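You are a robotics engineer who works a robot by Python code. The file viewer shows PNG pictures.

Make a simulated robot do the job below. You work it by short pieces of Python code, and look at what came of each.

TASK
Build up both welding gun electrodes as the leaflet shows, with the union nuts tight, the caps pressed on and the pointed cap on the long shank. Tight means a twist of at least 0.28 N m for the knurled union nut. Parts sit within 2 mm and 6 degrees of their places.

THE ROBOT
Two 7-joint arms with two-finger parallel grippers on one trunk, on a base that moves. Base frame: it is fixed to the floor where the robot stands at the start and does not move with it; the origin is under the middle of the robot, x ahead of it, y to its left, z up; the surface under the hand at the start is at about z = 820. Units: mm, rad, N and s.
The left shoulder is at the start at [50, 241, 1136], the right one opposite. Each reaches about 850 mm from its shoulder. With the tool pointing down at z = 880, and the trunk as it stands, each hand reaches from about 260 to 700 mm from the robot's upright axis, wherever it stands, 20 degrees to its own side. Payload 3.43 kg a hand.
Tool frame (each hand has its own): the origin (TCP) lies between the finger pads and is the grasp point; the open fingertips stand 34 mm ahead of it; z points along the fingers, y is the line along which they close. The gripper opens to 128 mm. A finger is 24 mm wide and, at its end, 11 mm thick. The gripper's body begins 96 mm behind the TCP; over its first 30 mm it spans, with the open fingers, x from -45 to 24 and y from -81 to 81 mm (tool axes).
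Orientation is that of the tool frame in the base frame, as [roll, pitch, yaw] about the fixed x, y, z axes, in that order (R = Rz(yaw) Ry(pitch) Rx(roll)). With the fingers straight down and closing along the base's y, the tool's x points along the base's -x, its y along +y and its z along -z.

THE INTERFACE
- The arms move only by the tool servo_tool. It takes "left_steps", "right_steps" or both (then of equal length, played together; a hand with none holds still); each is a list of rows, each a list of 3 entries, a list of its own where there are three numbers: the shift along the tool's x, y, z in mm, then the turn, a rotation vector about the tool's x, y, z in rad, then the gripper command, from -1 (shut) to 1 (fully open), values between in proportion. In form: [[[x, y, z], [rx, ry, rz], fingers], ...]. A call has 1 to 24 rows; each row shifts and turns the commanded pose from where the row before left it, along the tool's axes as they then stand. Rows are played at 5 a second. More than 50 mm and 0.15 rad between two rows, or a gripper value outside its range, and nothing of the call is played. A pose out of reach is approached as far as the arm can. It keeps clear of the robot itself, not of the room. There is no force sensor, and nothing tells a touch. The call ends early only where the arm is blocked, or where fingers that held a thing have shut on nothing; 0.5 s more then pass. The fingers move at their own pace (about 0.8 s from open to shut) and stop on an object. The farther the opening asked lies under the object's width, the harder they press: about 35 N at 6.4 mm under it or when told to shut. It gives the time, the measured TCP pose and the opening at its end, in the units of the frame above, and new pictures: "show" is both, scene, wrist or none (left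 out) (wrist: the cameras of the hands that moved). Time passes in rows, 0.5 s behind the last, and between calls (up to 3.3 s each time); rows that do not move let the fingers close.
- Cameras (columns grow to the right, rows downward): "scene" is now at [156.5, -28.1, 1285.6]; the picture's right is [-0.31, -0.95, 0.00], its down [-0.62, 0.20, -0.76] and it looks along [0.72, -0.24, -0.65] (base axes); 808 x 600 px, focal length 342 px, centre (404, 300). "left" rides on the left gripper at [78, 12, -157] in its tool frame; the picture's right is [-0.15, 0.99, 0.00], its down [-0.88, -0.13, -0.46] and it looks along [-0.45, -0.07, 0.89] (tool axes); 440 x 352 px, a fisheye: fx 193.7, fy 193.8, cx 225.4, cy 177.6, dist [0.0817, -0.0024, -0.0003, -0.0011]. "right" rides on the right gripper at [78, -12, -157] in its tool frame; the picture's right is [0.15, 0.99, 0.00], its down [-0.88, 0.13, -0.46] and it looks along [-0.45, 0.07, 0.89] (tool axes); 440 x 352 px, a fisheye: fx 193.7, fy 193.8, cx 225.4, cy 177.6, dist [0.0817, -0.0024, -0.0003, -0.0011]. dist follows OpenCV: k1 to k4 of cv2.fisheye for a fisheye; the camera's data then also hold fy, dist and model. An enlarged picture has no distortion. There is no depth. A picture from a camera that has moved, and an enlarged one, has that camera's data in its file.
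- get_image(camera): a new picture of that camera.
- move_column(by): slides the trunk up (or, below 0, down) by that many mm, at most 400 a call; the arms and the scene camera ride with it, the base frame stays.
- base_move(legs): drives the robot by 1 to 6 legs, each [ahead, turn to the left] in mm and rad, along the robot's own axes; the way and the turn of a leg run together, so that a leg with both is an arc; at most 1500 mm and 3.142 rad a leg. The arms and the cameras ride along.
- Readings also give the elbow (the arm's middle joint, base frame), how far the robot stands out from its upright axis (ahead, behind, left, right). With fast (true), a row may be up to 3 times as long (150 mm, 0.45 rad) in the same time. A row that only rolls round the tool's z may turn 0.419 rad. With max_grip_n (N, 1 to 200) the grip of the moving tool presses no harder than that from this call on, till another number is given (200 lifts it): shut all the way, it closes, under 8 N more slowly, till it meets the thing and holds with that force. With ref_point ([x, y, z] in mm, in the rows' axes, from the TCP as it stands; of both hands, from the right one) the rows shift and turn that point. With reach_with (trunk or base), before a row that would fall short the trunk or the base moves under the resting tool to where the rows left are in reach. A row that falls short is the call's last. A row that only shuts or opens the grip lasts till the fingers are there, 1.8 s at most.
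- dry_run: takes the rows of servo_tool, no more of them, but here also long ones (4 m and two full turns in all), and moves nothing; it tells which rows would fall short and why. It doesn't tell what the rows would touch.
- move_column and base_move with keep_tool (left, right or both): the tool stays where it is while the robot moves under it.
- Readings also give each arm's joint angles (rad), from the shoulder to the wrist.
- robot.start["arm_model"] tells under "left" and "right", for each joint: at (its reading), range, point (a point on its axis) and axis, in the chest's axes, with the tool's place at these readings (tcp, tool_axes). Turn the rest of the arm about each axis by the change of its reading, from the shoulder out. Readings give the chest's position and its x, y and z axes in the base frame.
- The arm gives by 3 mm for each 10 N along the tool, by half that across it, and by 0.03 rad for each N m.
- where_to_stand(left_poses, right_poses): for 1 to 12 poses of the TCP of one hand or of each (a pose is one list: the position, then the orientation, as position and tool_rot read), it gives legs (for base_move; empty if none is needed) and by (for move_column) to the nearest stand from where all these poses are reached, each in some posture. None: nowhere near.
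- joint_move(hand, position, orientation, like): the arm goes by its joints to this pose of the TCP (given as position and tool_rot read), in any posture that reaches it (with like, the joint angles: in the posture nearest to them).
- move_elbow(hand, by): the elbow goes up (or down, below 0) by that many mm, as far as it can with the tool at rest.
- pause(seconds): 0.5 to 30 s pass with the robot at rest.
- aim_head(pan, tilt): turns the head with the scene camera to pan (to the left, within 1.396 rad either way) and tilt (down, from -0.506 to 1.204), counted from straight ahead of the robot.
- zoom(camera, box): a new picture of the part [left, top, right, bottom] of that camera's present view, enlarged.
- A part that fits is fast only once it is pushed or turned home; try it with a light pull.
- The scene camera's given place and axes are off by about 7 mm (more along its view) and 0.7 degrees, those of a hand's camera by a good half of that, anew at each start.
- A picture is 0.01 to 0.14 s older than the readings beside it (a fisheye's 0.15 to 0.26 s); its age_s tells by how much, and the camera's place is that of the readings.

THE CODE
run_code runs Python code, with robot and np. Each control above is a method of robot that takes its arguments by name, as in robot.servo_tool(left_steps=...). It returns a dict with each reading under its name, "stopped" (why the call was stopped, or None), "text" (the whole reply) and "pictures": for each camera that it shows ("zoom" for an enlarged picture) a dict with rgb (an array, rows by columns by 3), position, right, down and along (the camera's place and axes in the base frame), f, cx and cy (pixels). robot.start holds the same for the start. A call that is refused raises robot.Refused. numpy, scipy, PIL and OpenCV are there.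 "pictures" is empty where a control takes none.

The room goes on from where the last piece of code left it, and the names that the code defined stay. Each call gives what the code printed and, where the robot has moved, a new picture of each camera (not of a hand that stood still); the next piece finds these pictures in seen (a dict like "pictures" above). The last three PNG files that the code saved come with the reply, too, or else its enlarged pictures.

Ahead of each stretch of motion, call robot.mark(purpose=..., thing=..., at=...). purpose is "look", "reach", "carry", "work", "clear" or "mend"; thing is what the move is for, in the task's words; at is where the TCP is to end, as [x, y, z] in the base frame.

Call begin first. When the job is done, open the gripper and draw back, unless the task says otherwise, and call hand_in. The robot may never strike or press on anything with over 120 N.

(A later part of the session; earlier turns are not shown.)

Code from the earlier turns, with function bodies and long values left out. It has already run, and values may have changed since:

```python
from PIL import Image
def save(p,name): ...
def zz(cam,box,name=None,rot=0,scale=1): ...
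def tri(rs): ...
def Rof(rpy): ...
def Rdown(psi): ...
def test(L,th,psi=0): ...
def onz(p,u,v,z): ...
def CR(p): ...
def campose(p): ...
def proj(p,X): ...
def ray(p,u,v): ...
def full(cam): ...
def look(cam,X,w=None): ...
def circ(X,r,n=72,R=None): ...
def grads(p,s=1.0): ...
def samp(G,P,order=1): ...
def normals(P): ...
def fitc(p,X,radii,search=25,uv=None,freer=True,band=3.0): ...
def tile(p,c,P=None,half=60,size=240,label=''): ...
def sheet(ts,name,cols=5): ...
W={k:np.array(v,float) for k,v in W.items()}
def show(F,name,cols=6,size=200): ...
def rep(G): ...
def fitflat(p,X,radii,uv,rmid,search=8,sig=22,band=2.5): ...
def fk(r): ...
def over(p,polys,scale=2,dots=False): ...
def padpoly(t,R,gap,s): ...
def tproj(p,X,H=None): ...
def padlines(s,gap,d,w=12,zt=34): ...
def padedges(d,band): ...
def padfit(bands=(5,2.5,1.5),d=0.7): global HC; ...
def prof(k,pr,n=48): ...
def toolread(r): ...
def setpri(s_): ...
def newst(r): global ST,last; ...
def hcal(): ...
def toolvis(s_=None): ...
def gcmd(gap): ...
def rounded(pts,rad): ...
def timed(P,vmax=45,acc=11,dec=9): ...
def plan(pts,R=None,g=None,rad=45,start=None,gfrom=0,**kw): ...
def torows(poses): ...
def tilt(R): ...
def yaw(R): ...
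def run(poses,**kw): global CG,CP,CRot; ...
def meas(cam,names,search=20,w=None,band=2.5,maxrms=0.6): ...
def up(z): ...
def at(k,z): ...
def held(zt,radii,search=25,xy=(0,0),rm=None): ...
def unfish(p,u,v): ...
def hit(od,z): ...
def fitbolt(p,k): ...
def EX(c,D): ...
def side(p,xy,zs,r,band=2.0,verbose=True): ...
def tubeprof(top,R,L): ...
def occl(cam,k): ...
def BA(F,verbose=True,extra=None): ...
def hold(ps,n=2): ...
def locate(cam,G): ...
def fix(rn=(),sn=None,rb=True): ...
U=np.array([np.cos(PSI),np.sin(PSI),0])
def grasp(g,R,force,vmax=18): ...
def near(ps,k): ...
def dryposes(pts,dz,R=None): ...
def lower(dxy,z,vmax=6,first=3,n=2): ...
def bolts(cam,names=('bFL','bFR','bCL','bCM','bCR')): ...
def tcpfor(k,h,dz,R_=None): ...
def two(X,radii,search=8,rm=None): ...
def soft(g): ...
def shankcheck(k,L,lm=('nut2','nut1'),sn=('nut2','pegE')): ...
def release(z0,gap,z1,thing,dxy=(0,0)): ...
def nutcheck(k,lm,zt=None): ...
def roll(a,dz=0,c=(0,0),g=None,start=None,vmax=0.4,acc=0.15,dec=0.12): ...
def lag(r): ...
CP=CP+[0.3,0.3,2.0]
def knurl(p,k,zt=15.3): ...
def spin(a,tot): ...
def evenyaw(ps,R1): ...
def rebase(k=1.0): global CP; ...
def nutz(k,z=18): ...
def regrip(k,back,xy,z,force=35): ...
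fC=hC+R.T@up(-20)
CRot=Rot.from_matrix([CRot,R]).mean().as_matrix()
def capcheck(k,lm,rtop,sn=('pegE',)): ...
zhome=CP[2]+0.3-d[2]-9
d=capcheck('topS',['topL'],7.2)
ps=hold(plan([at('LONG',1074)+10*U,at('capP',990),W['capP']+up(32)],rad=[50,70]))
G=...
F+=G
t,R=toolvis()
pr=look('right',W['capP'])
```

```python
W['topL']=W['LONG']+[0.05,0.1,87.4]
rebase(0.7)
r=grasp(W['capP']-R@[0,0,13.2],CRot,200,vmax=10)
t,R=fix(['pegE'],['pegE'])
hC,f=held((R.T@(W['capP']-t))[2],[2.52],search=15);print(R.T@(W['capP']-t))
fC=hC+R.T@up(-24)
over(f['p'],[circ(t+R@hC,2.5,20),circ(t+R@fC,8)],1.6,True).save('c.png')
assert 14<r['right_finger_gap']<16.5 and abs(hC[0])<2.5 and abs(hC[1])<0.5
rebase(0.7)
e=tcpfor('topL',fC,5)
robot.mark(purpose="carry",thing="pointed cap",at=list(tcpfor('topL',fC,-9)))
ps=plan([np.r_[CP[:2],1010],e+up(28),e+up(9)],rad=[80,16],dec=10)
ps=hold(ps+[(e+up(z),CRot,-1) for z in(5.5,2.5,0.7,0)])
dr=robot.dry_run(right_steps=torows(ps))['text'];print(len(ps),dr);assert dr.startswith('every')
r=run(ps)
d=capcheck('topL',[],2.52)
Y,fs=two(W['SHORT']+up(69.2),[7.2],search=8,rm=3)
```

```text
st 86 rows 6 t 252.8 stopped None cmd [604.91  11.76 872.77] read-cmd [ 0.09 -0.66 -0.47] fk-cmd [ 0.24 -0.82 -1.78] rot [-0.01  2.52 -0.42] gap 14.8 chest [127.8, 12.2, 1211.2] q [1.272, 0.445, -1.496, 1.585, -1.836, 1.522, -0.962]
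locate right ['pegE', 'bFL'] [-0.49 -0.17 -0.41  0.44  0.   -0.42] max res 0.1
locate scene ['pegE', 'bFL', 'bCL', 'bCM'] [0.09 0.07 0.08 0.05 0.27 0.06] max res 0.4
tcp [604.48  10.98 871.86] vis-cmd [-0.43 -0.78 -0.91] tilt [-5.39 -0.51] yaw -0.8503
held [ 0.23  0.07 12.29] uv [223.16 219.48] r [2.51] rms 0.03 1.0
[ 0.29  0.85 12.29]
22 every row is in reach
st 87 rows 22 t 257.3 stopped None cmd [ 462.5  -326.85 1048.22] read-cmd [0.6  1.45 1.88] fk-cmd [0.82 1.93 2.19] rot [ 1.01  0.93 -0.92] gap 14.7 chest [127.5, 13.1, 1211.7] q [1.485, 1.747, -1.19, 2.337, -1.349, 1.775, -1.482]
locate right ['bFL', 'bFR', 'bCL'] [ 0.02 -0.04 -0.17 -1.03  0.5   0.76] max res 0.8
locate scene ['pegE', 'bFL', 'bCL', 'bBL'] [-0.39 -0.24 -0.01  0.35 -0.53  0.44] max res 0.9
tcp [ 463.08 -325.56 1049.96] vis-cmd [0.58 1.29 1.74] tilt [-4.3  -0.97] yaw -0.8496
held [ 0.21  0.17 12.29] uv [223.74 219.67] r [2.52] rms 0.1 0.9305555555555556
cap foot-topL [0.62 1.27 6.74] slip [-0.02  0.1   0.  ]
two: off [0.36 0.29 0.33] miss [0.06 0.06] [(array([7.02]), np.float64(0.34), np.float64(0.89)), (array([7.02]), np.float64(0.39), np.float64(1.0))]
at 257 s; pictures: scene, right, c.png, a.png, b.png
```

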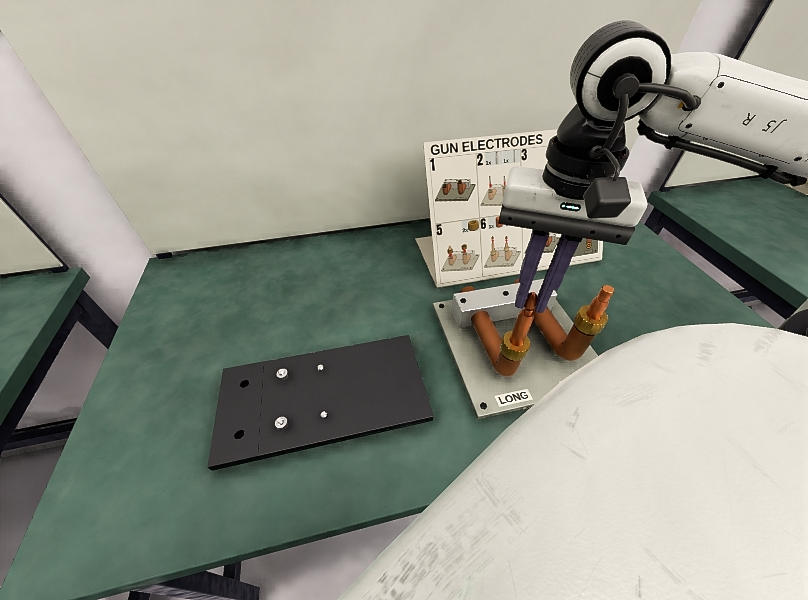

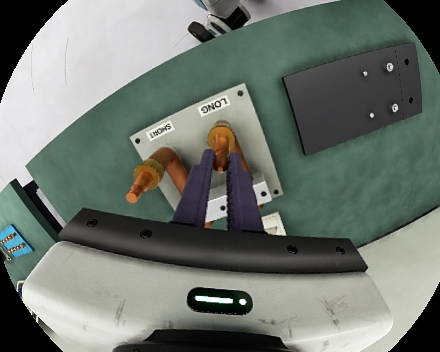

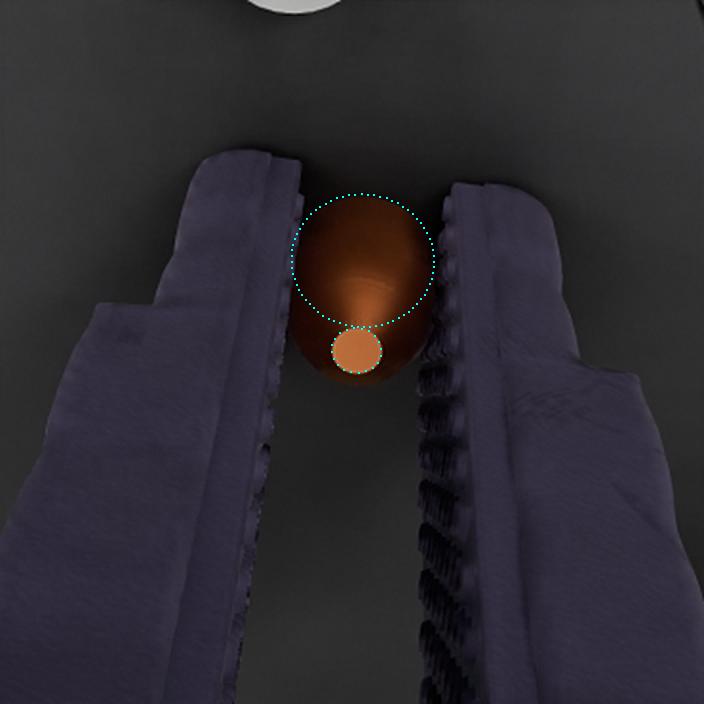

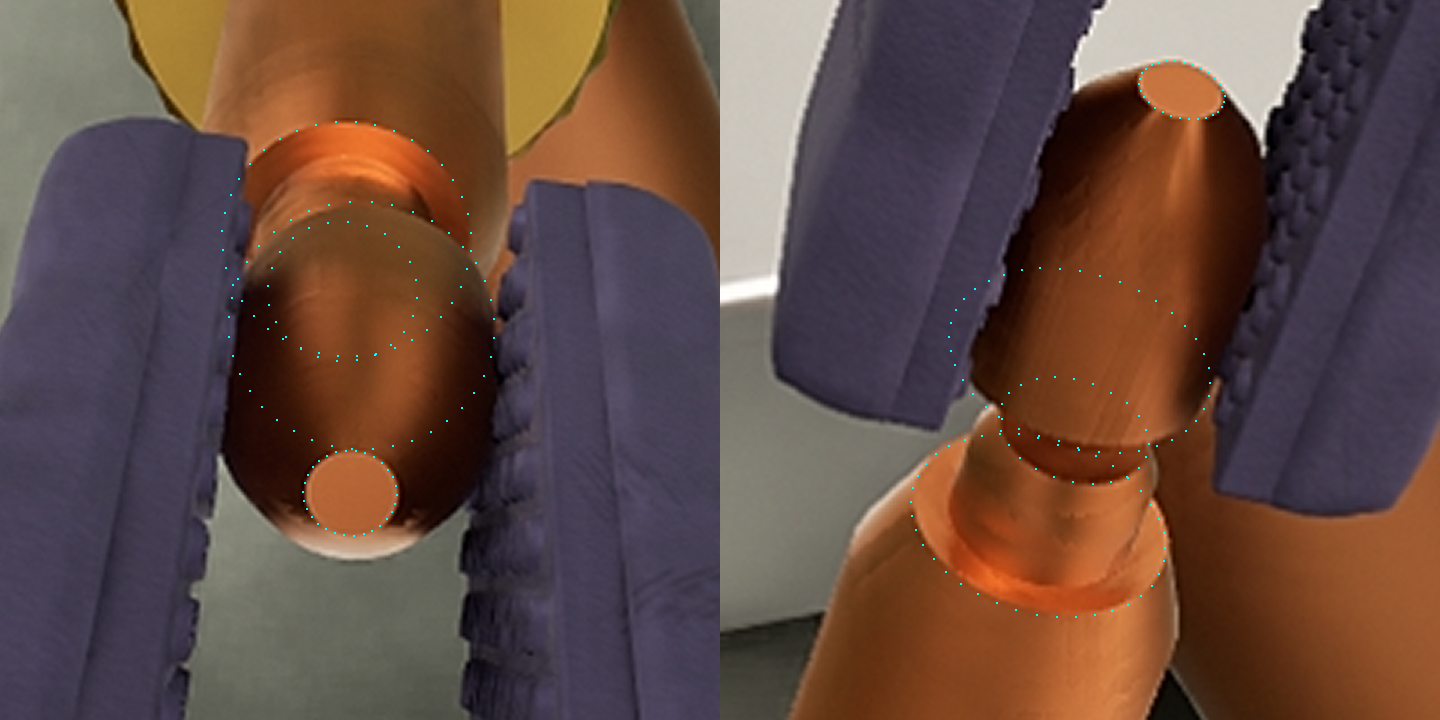

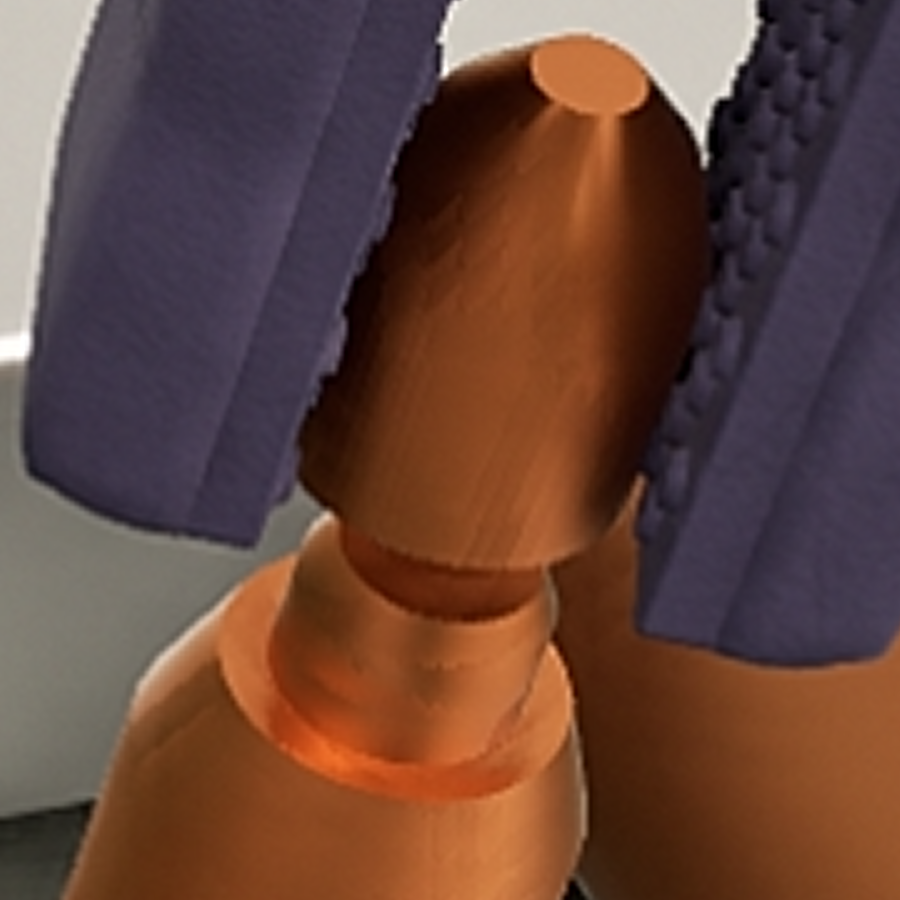

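```python
rebase()
r=lower([-0.45,-0.9],CP[2]-d[2]-4.0,vmax=3,first=1.5)
d=capcheck('topL',[],2.52)
if np.linalg.norm(d[:2])<1.0 and d[2]<-2.8:
    robot.mark(purpose="work",thing="pointed cap",at=list(tcpfor('topL',fC,-8)))
    rebase();zhome=CP[2]-d[2]-8
    r=run(hold(plan([np.r_[CP[:2]-0.7*d[:2],zhome-9.5]],vmax=3,acc=2,dec=1.5),3))
    d=capcheck('topL',[],2.52)
    Y,fs=two(W['LONG']+up(103.4),[2.52],search=10)
```

```text
st 88 rows 7 t 258.8 stopped None cmd [ 462.63 -326.46 1039.22] read-cmd [ 0.47 -1.44 -0.42] fk-cmd [-0.9   0.19  0.09] rot [ 1.82  2.4  -0.18] gap 14.7 chest [127.5, 13.2, 1211.7] q [1.463, 1.766, -1.215, 2.349, -1.375, 1.737, -1.496]
locate right ['bFL', 'bFR', 'bCL'] [-0.31  0.76  0.41 -0.58  1.09 -0.29] max res 0.7
locate scene ['pegE', 'bFL', 'bCL', 'bCM', 'bBL'] [-0.4  -0.23 -0.01  0.3  -0.62  0.4 ] max res 1.5
tcp [ 462.6  -327.25 1039.19] vis-cmd [-0.03 -0.79 -0.03] tilt [-6.36  0.3 ] yaw -0.85
held [ 0.21  0.17 12.29] uv [223.74 219.68] r [2.51] rms 0.08 0.9583333333333334
cap foot-topL [ 0.07 -0.37 -4.03] slip [-0.02  0.1   0.  ]
st 89 rows 10 t 260.9 stopped None cmd [ 462.55 -326.99 1025.71] read-cmd [-0.25 -1.61  9.49] fk-cmd [-0.67 -1.33  8.11] rot [ 0.44 -2.99 -0.06] gap 14.7 chest [125.9, 12.5, 1210.5] q [1.449, 1.773, -1.225, 2.349, -1.391, 1.714, -1.504]
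locate right ['bFL', 'bFR', 'bCL'] [ 0.21  1.67 -0.47  0.51  0.26 -0.11] max res 0.5
locate scene ['pegE', 'bFL', 'bCL', 'bBL'] [-0.14 -0.14  0.03  0.31 -0.11  0.33] max res 0.5
tcp [ 462.46 -326.86 1034.69] vis-cmd [-0.09  0.13  8.97] tilt [-0.13 -0.  ] yaw -0.8497
held [ 0.07  0.24 12.29] uv [224.07 220.55] r [2.52] rms 0.09 0.9444444444444444
cap foot-topL [ 0.15  0.01 -8.53] slip [-0.17  0.17  0.  ]
two: off [ 0.13  0.18 -0.16] miss [0.07 0.07] [(array([2.51]), np.float64(0.09), np.float64(0.94)), (array([2.5]), np.float64(0.25), np.float64(0.93))]
at 261 s; pictures: scene, right, a.png, b.png
```

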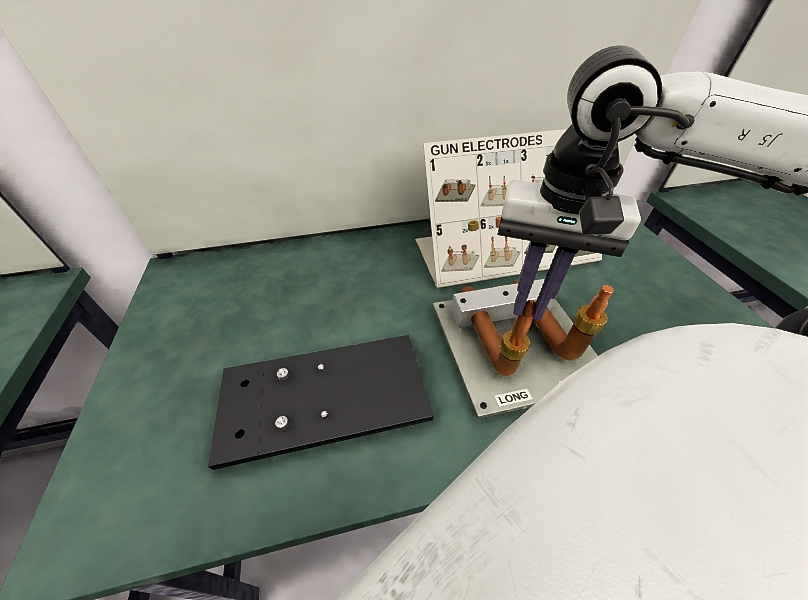

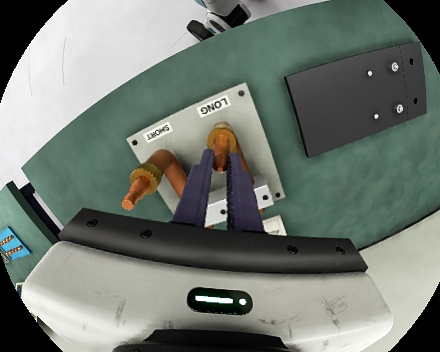

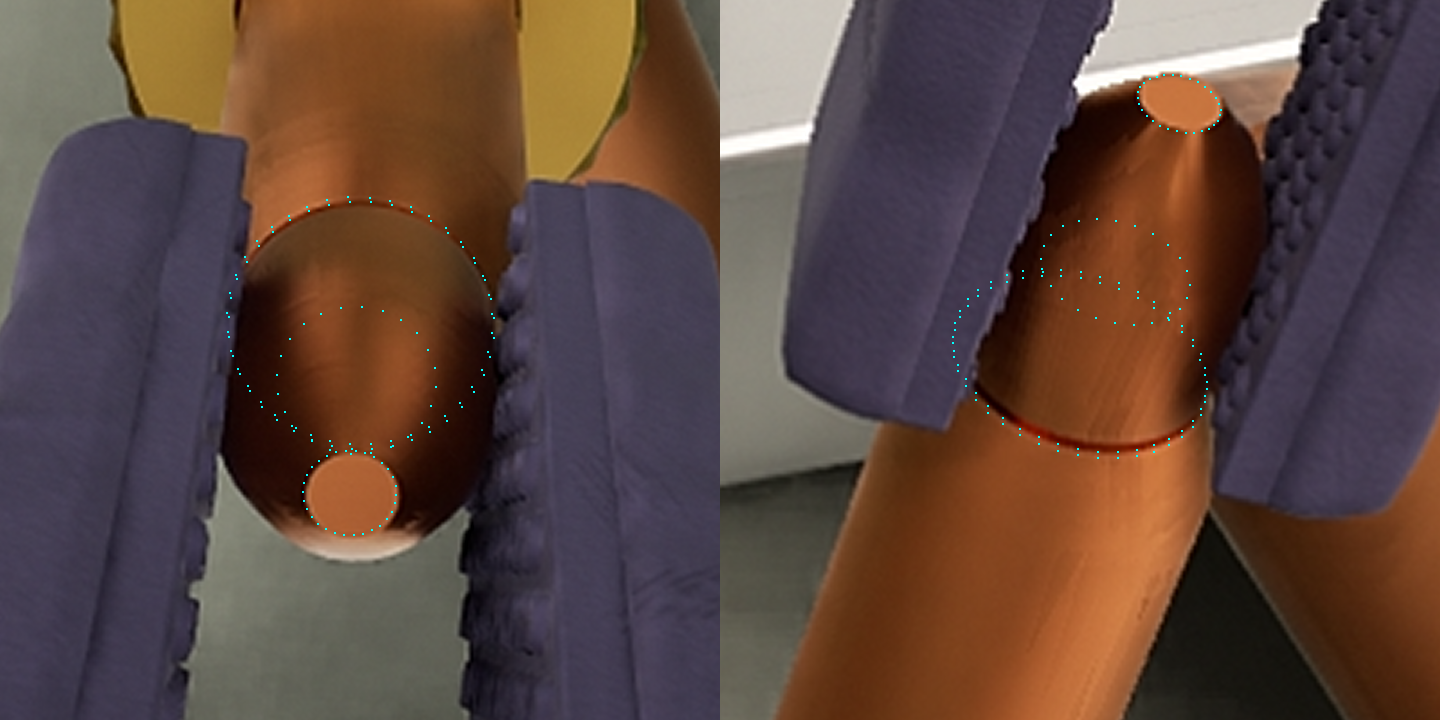

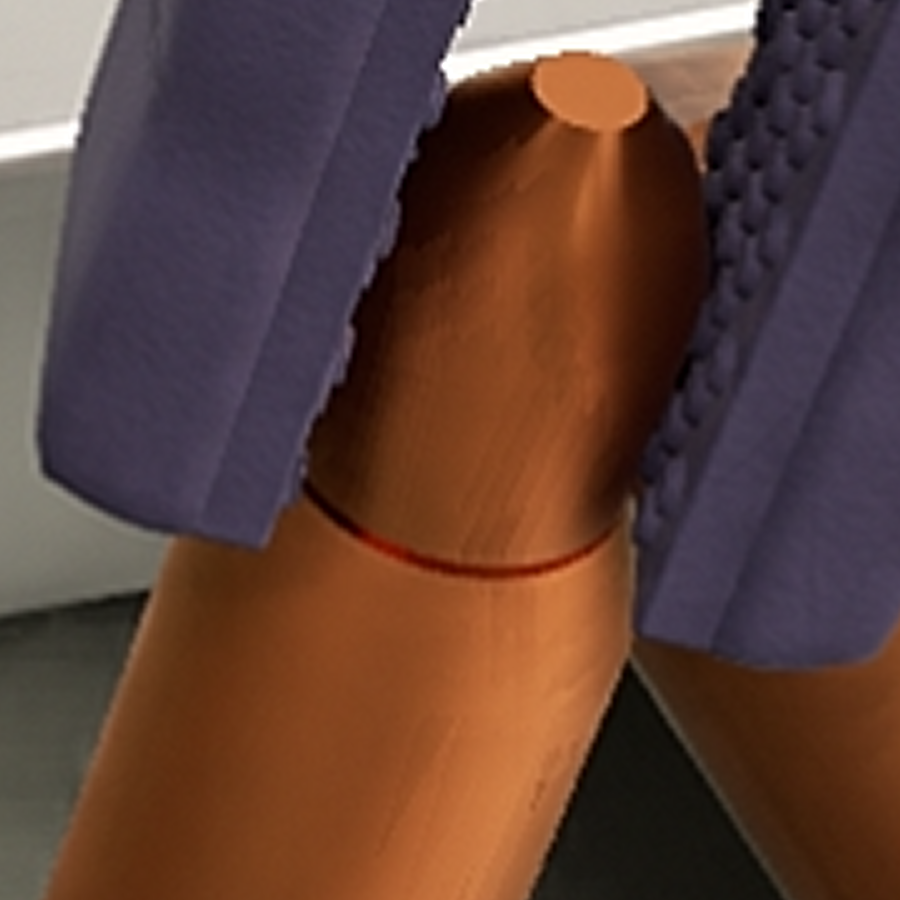

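```python
r=run(hold(plan([np.r_[CP[:2],1037.4]],vmax=4,acc=3,dec=1.5),3))
d=capcheck('topL',[],2.52)
Y,fs=two(W['LONG']+up(103.4),[2.52],search=10)
```

```text
st 90 rows 8 t 262.6 stopped None cmd [ 462.55 -326.99 1037.4 ] read-cmd [-0.05 -1.61 -2.2 ] fk-cmd [-0.03  0.27 -1.2 ] rot [2.46 3.41 1.47] gap 14.7 chest [128.1, 12.2, 1212.9] q [1.449, 1.768, -1.22, 2.351, -1.384, 1.721, -1.499]
locate right ['bFL', 'bFR', 'bCL'] [-0.05  1.52 -0.08  0.62 -0.2  -0.45] max res 0.9
locate scene ['pegE', 'bFL', 'bCL', 'bCM', 'bBL'] [-0.32 -0.2  -0.02  0.31 -0.56  0.35] max res 1.3
tcp [ 462.46 -327.   1035.1 ] vis-cmd [-0.09 -0.01 -2.3 ] tilt [-6.08  2.13] yaw -0.8485
held [ 0.13  0.21 12.29] uv [223.92 220.16] r [2.52] rms 0.08 0.9583333333333334
cap foot-topL [-0.06 -0.06 -8.12] slip [-0.1   0.14  0.  ]
two: off [ 0.25 -0.13 -0.46] miss [0.04 0.04] [(array([2.52]), np.float64(0.09), np.float64(0.96)), (array([2.52]), np.float64(0.26), np.float64(0.9))]
at 263 s; pictures: scene, a.png, b.png
```

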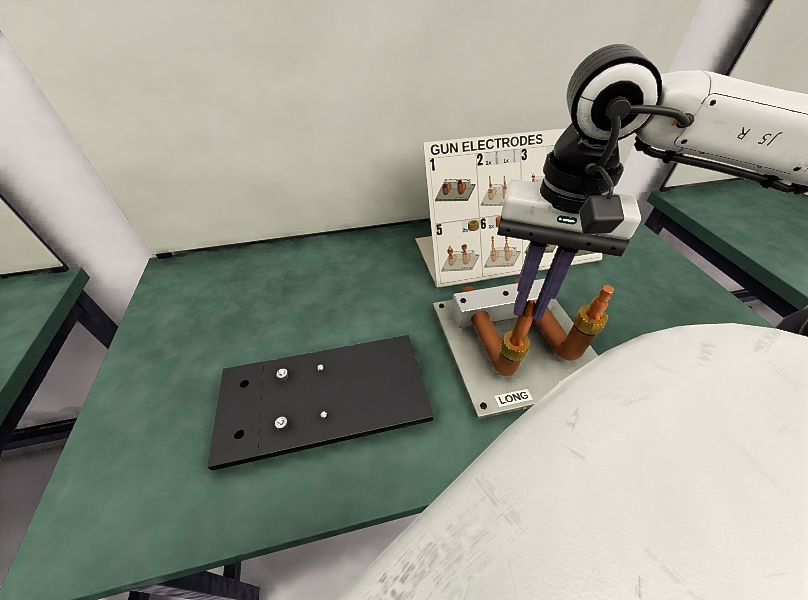

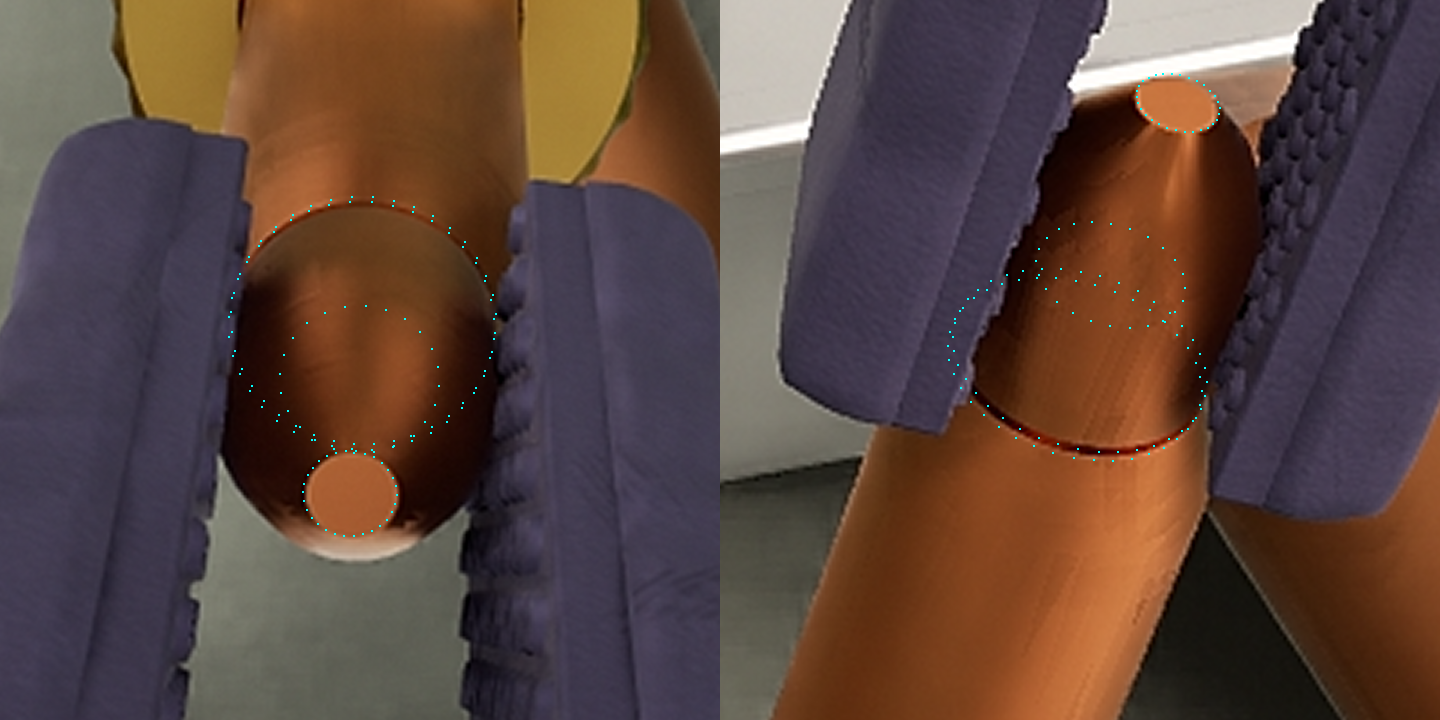

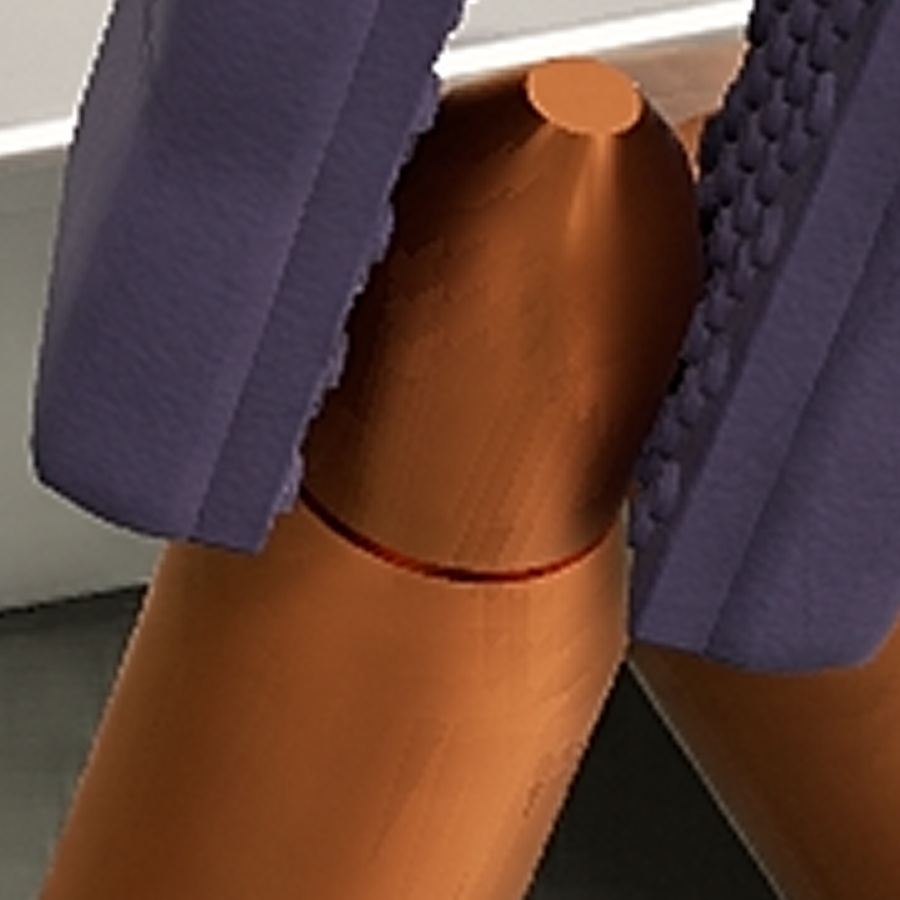

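```python
end=np.array([490.,-190,1115])
robot.mark(purpose="clear",thing="pointed cap",at=list(end))
c=np.r_[CP[:2],1035.6]
ps=[(c,CRot,-1),(c,CRot,gcmd(32))];ps+=plan([np.r_[CP[:2],1105],end],start=ps[-1],g=1.0,gfrom=0.2,rad=28)
ps=hold(ps);dr=robot.dry_run(right_steps=torows(ps))['text'];print(dr);assert dr.startswith('every')
r=run(ps)
t,R=fix([],['pegE'])
for k,z,rr,rm in[('LONG',103.2,[2.52],None),('SHORT',69.2,[7.1],3),('LONG',15.3,[19.85],None),('SHORT',15.3,[19.85],None)]:
    print(k,z,end=' ');two(W[k]+up(z),rr,search=7,rm=rm)
over(look('scene',(W['LONG']+W['SHORT'])/2+up(40)),[],2).save('a.png')
over(look('right',(W['LONG']+W['SHORT'])/2+up(45),100),[],2).save('b.png')
```

```text
every row is in reach
st 91 rows 13 t 265.8 stopped None cmd [ 490. -190. 1115.] read-cmd [ 0.6 -0.8  0.5] fk-cmd [0.79 0.01 0.29] rot [ 0.67 -2.81 -1.52] gap 127.7 chest [128.1, 12.6, 1210.8] q [1.714, 1.152, -1.185, 2.236, -1.187, 1.932, -0.93]
locate right ['bFL', 'bFR', 'bCL', 'bCM'] [-0.19  0.62  0.34  0.13  0.62  0.37] max res 1.2
locate scene ['pegE', 'bFL', 'bCL'] [ 0.05 -0.07  0.06  0.11  0.15  0.12] max res 0.1
tcp [ 490.33 -190.13 1115.8 ] vis-cmd [ 0.33 -0.13  0.8 ] tilt [-0.68 -0.15] yaw -0.8506
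LONG 103.2 two: off [ 3.05 -4.13 -5.14] miss [0.43 0.43] [(array([2.29]), np.float64(0.48), np.float64(0.51)), (array([2.5]), np.float64(0.27), np.float64(0.89))]
SHORT 69.2 two: off [ 0.92 -1.12 -0.41] miss [0.31 0.31] [(array([6.52]), np.float64(0.61), np.float64(0.75)), (array([6.99]), np.float64(0.6), np.float64(0.99))]
LONG 15.3 two: off [ 0.14 -0.58 -0.61] miss [0.26 0.26] [(array([20.04]), np.float64(0.52), np.float64(0.61)), (array([19.82]), np.float64(0.38), np.float64(0.76))]
SHORT 15.3 two: off [ 1.04 -4.24 -2.2 ] miss [1.41 1.41] [(array([19.8]), np.float64(0.53), np.float64(0.25)), (array([19.87]), np.float64(0.43), np.float64(0.78))]
at 266 s; pictures: scene, right, a.png, b.png
```

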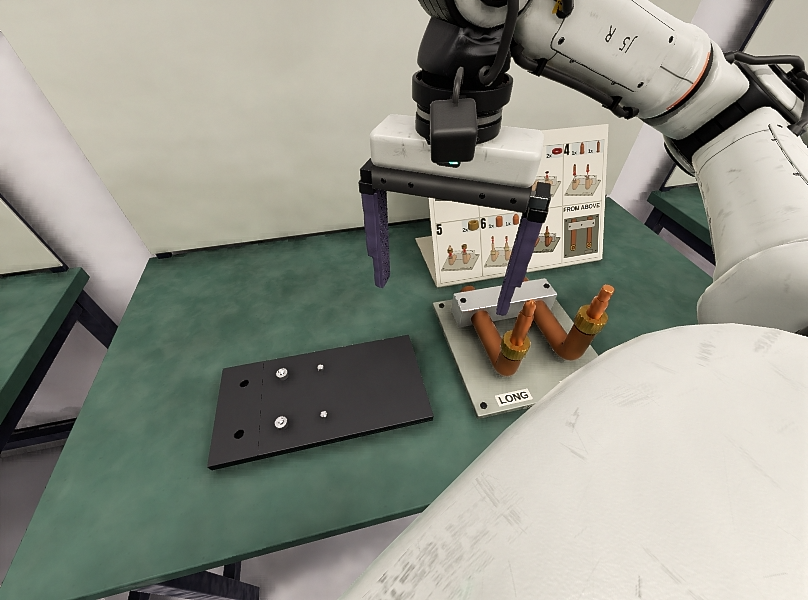

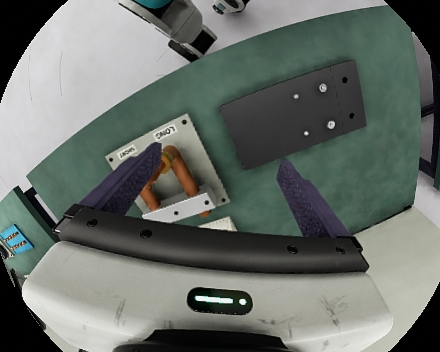

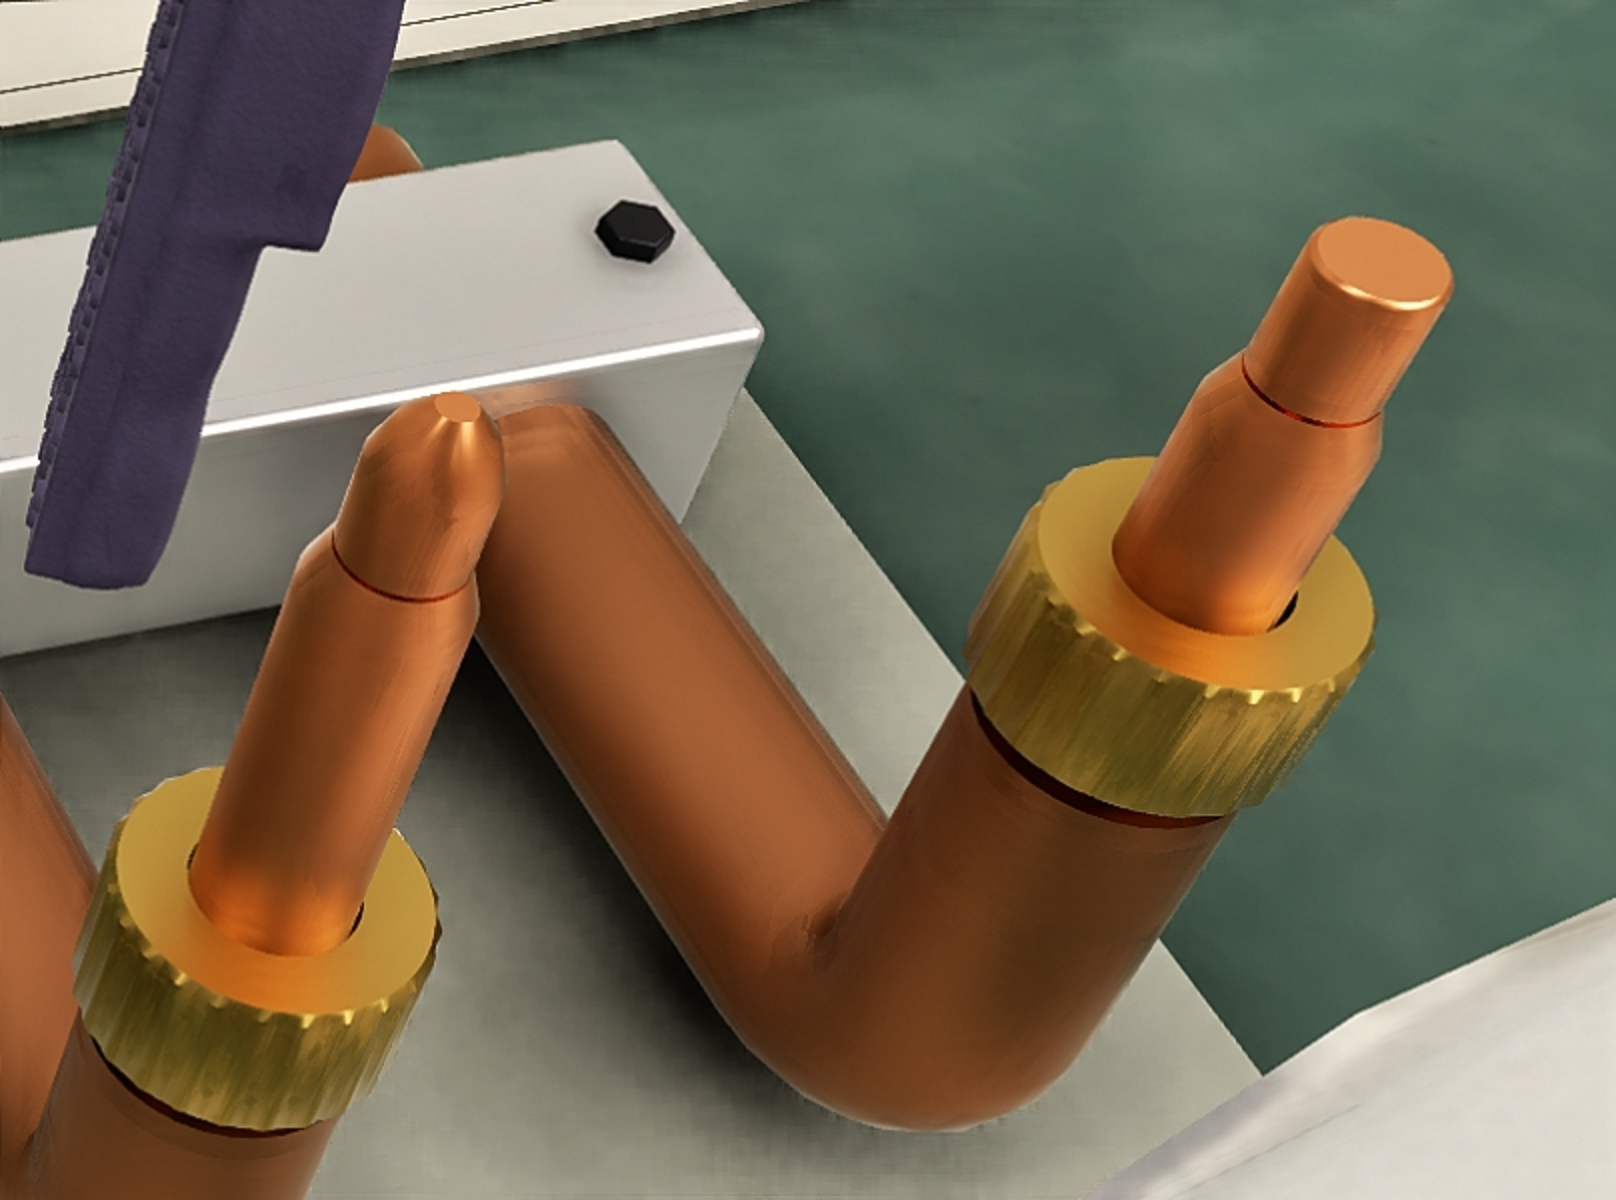

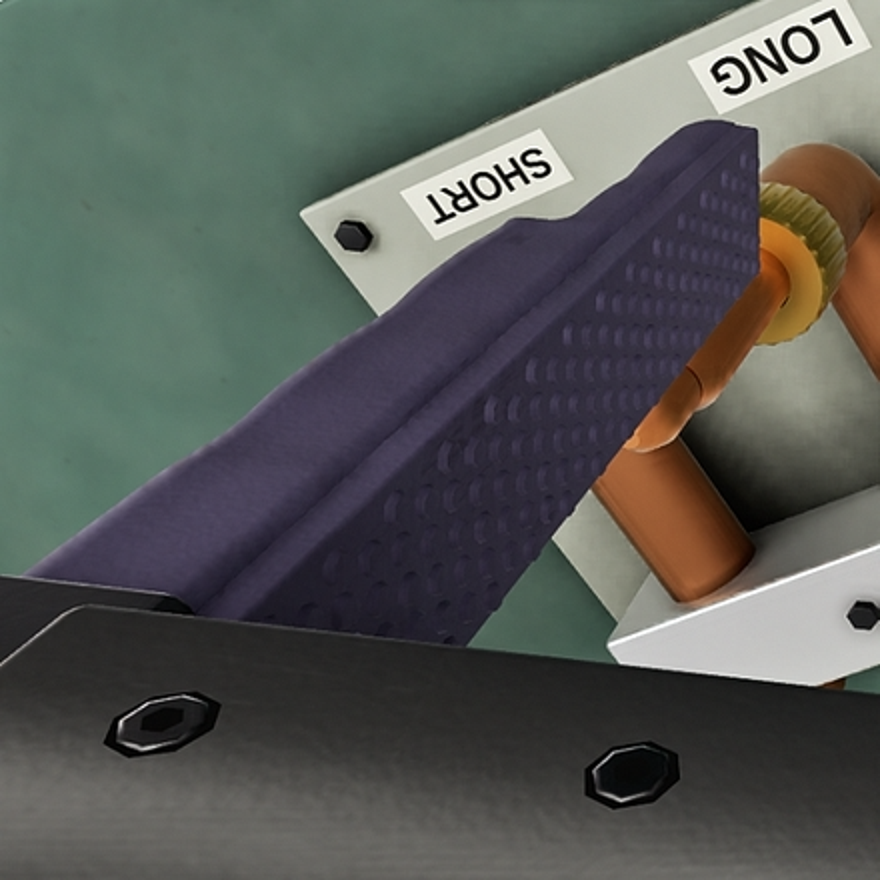

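```python
for k,z,rr in[('LONG',103.2,[2.52]),('SHORT',69.2,[7.2]),('LONG',15.3,[19.85]),('SHORT',15.3,[19.85])]:
    X=W[k]+up(z);p=look('scene',X);f=fitc(p,X,rr,search=4,band=1.5)
    Y,e=tri([ray(p,*f['uv']),(W[k],np.array([0,0,1.]))]);print(k,'height',round((Y-W[k])[2],2),'sideways off axis',round(2*e[0],2),f['r'],round(f['frac'],2))
p=zz('scene',[475,190,610,290]);Image.fromarray(p['rgb']).crop((300,170,540,420)).resize((960,1000),Image.BICUBIC).save('a.png')
```

```text
LONG height 103.18 sideways off axis 0.17 [2.5] 0.89
SHORT height 69.61 sideways off axis 0.5 [7.22] 0.86
LONG height 15.09 sideways off axis 0.01 [19.81] 0.75
SHORT height 15.13 sideways off axis 0.06 [19.86] 0.76
at 266 s; pictures: a.png
```

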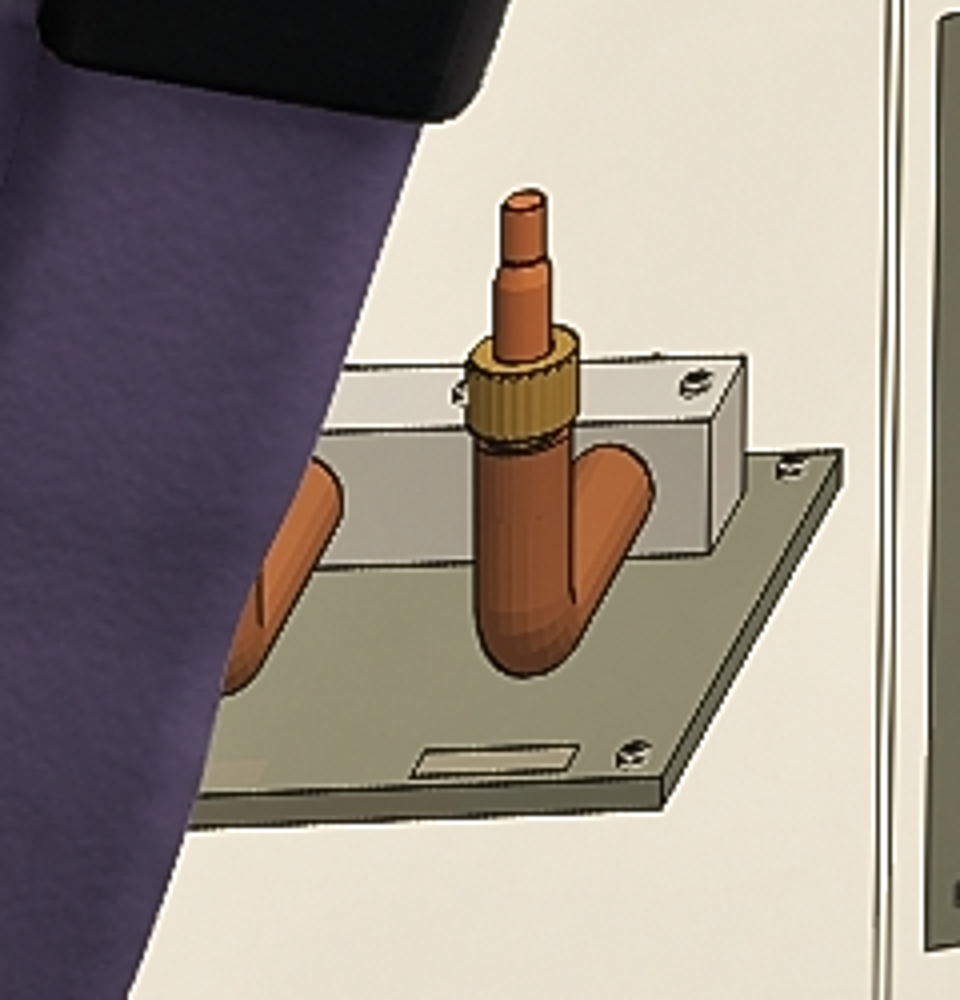

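Request:
hand_in()

```text
Handed in.
```

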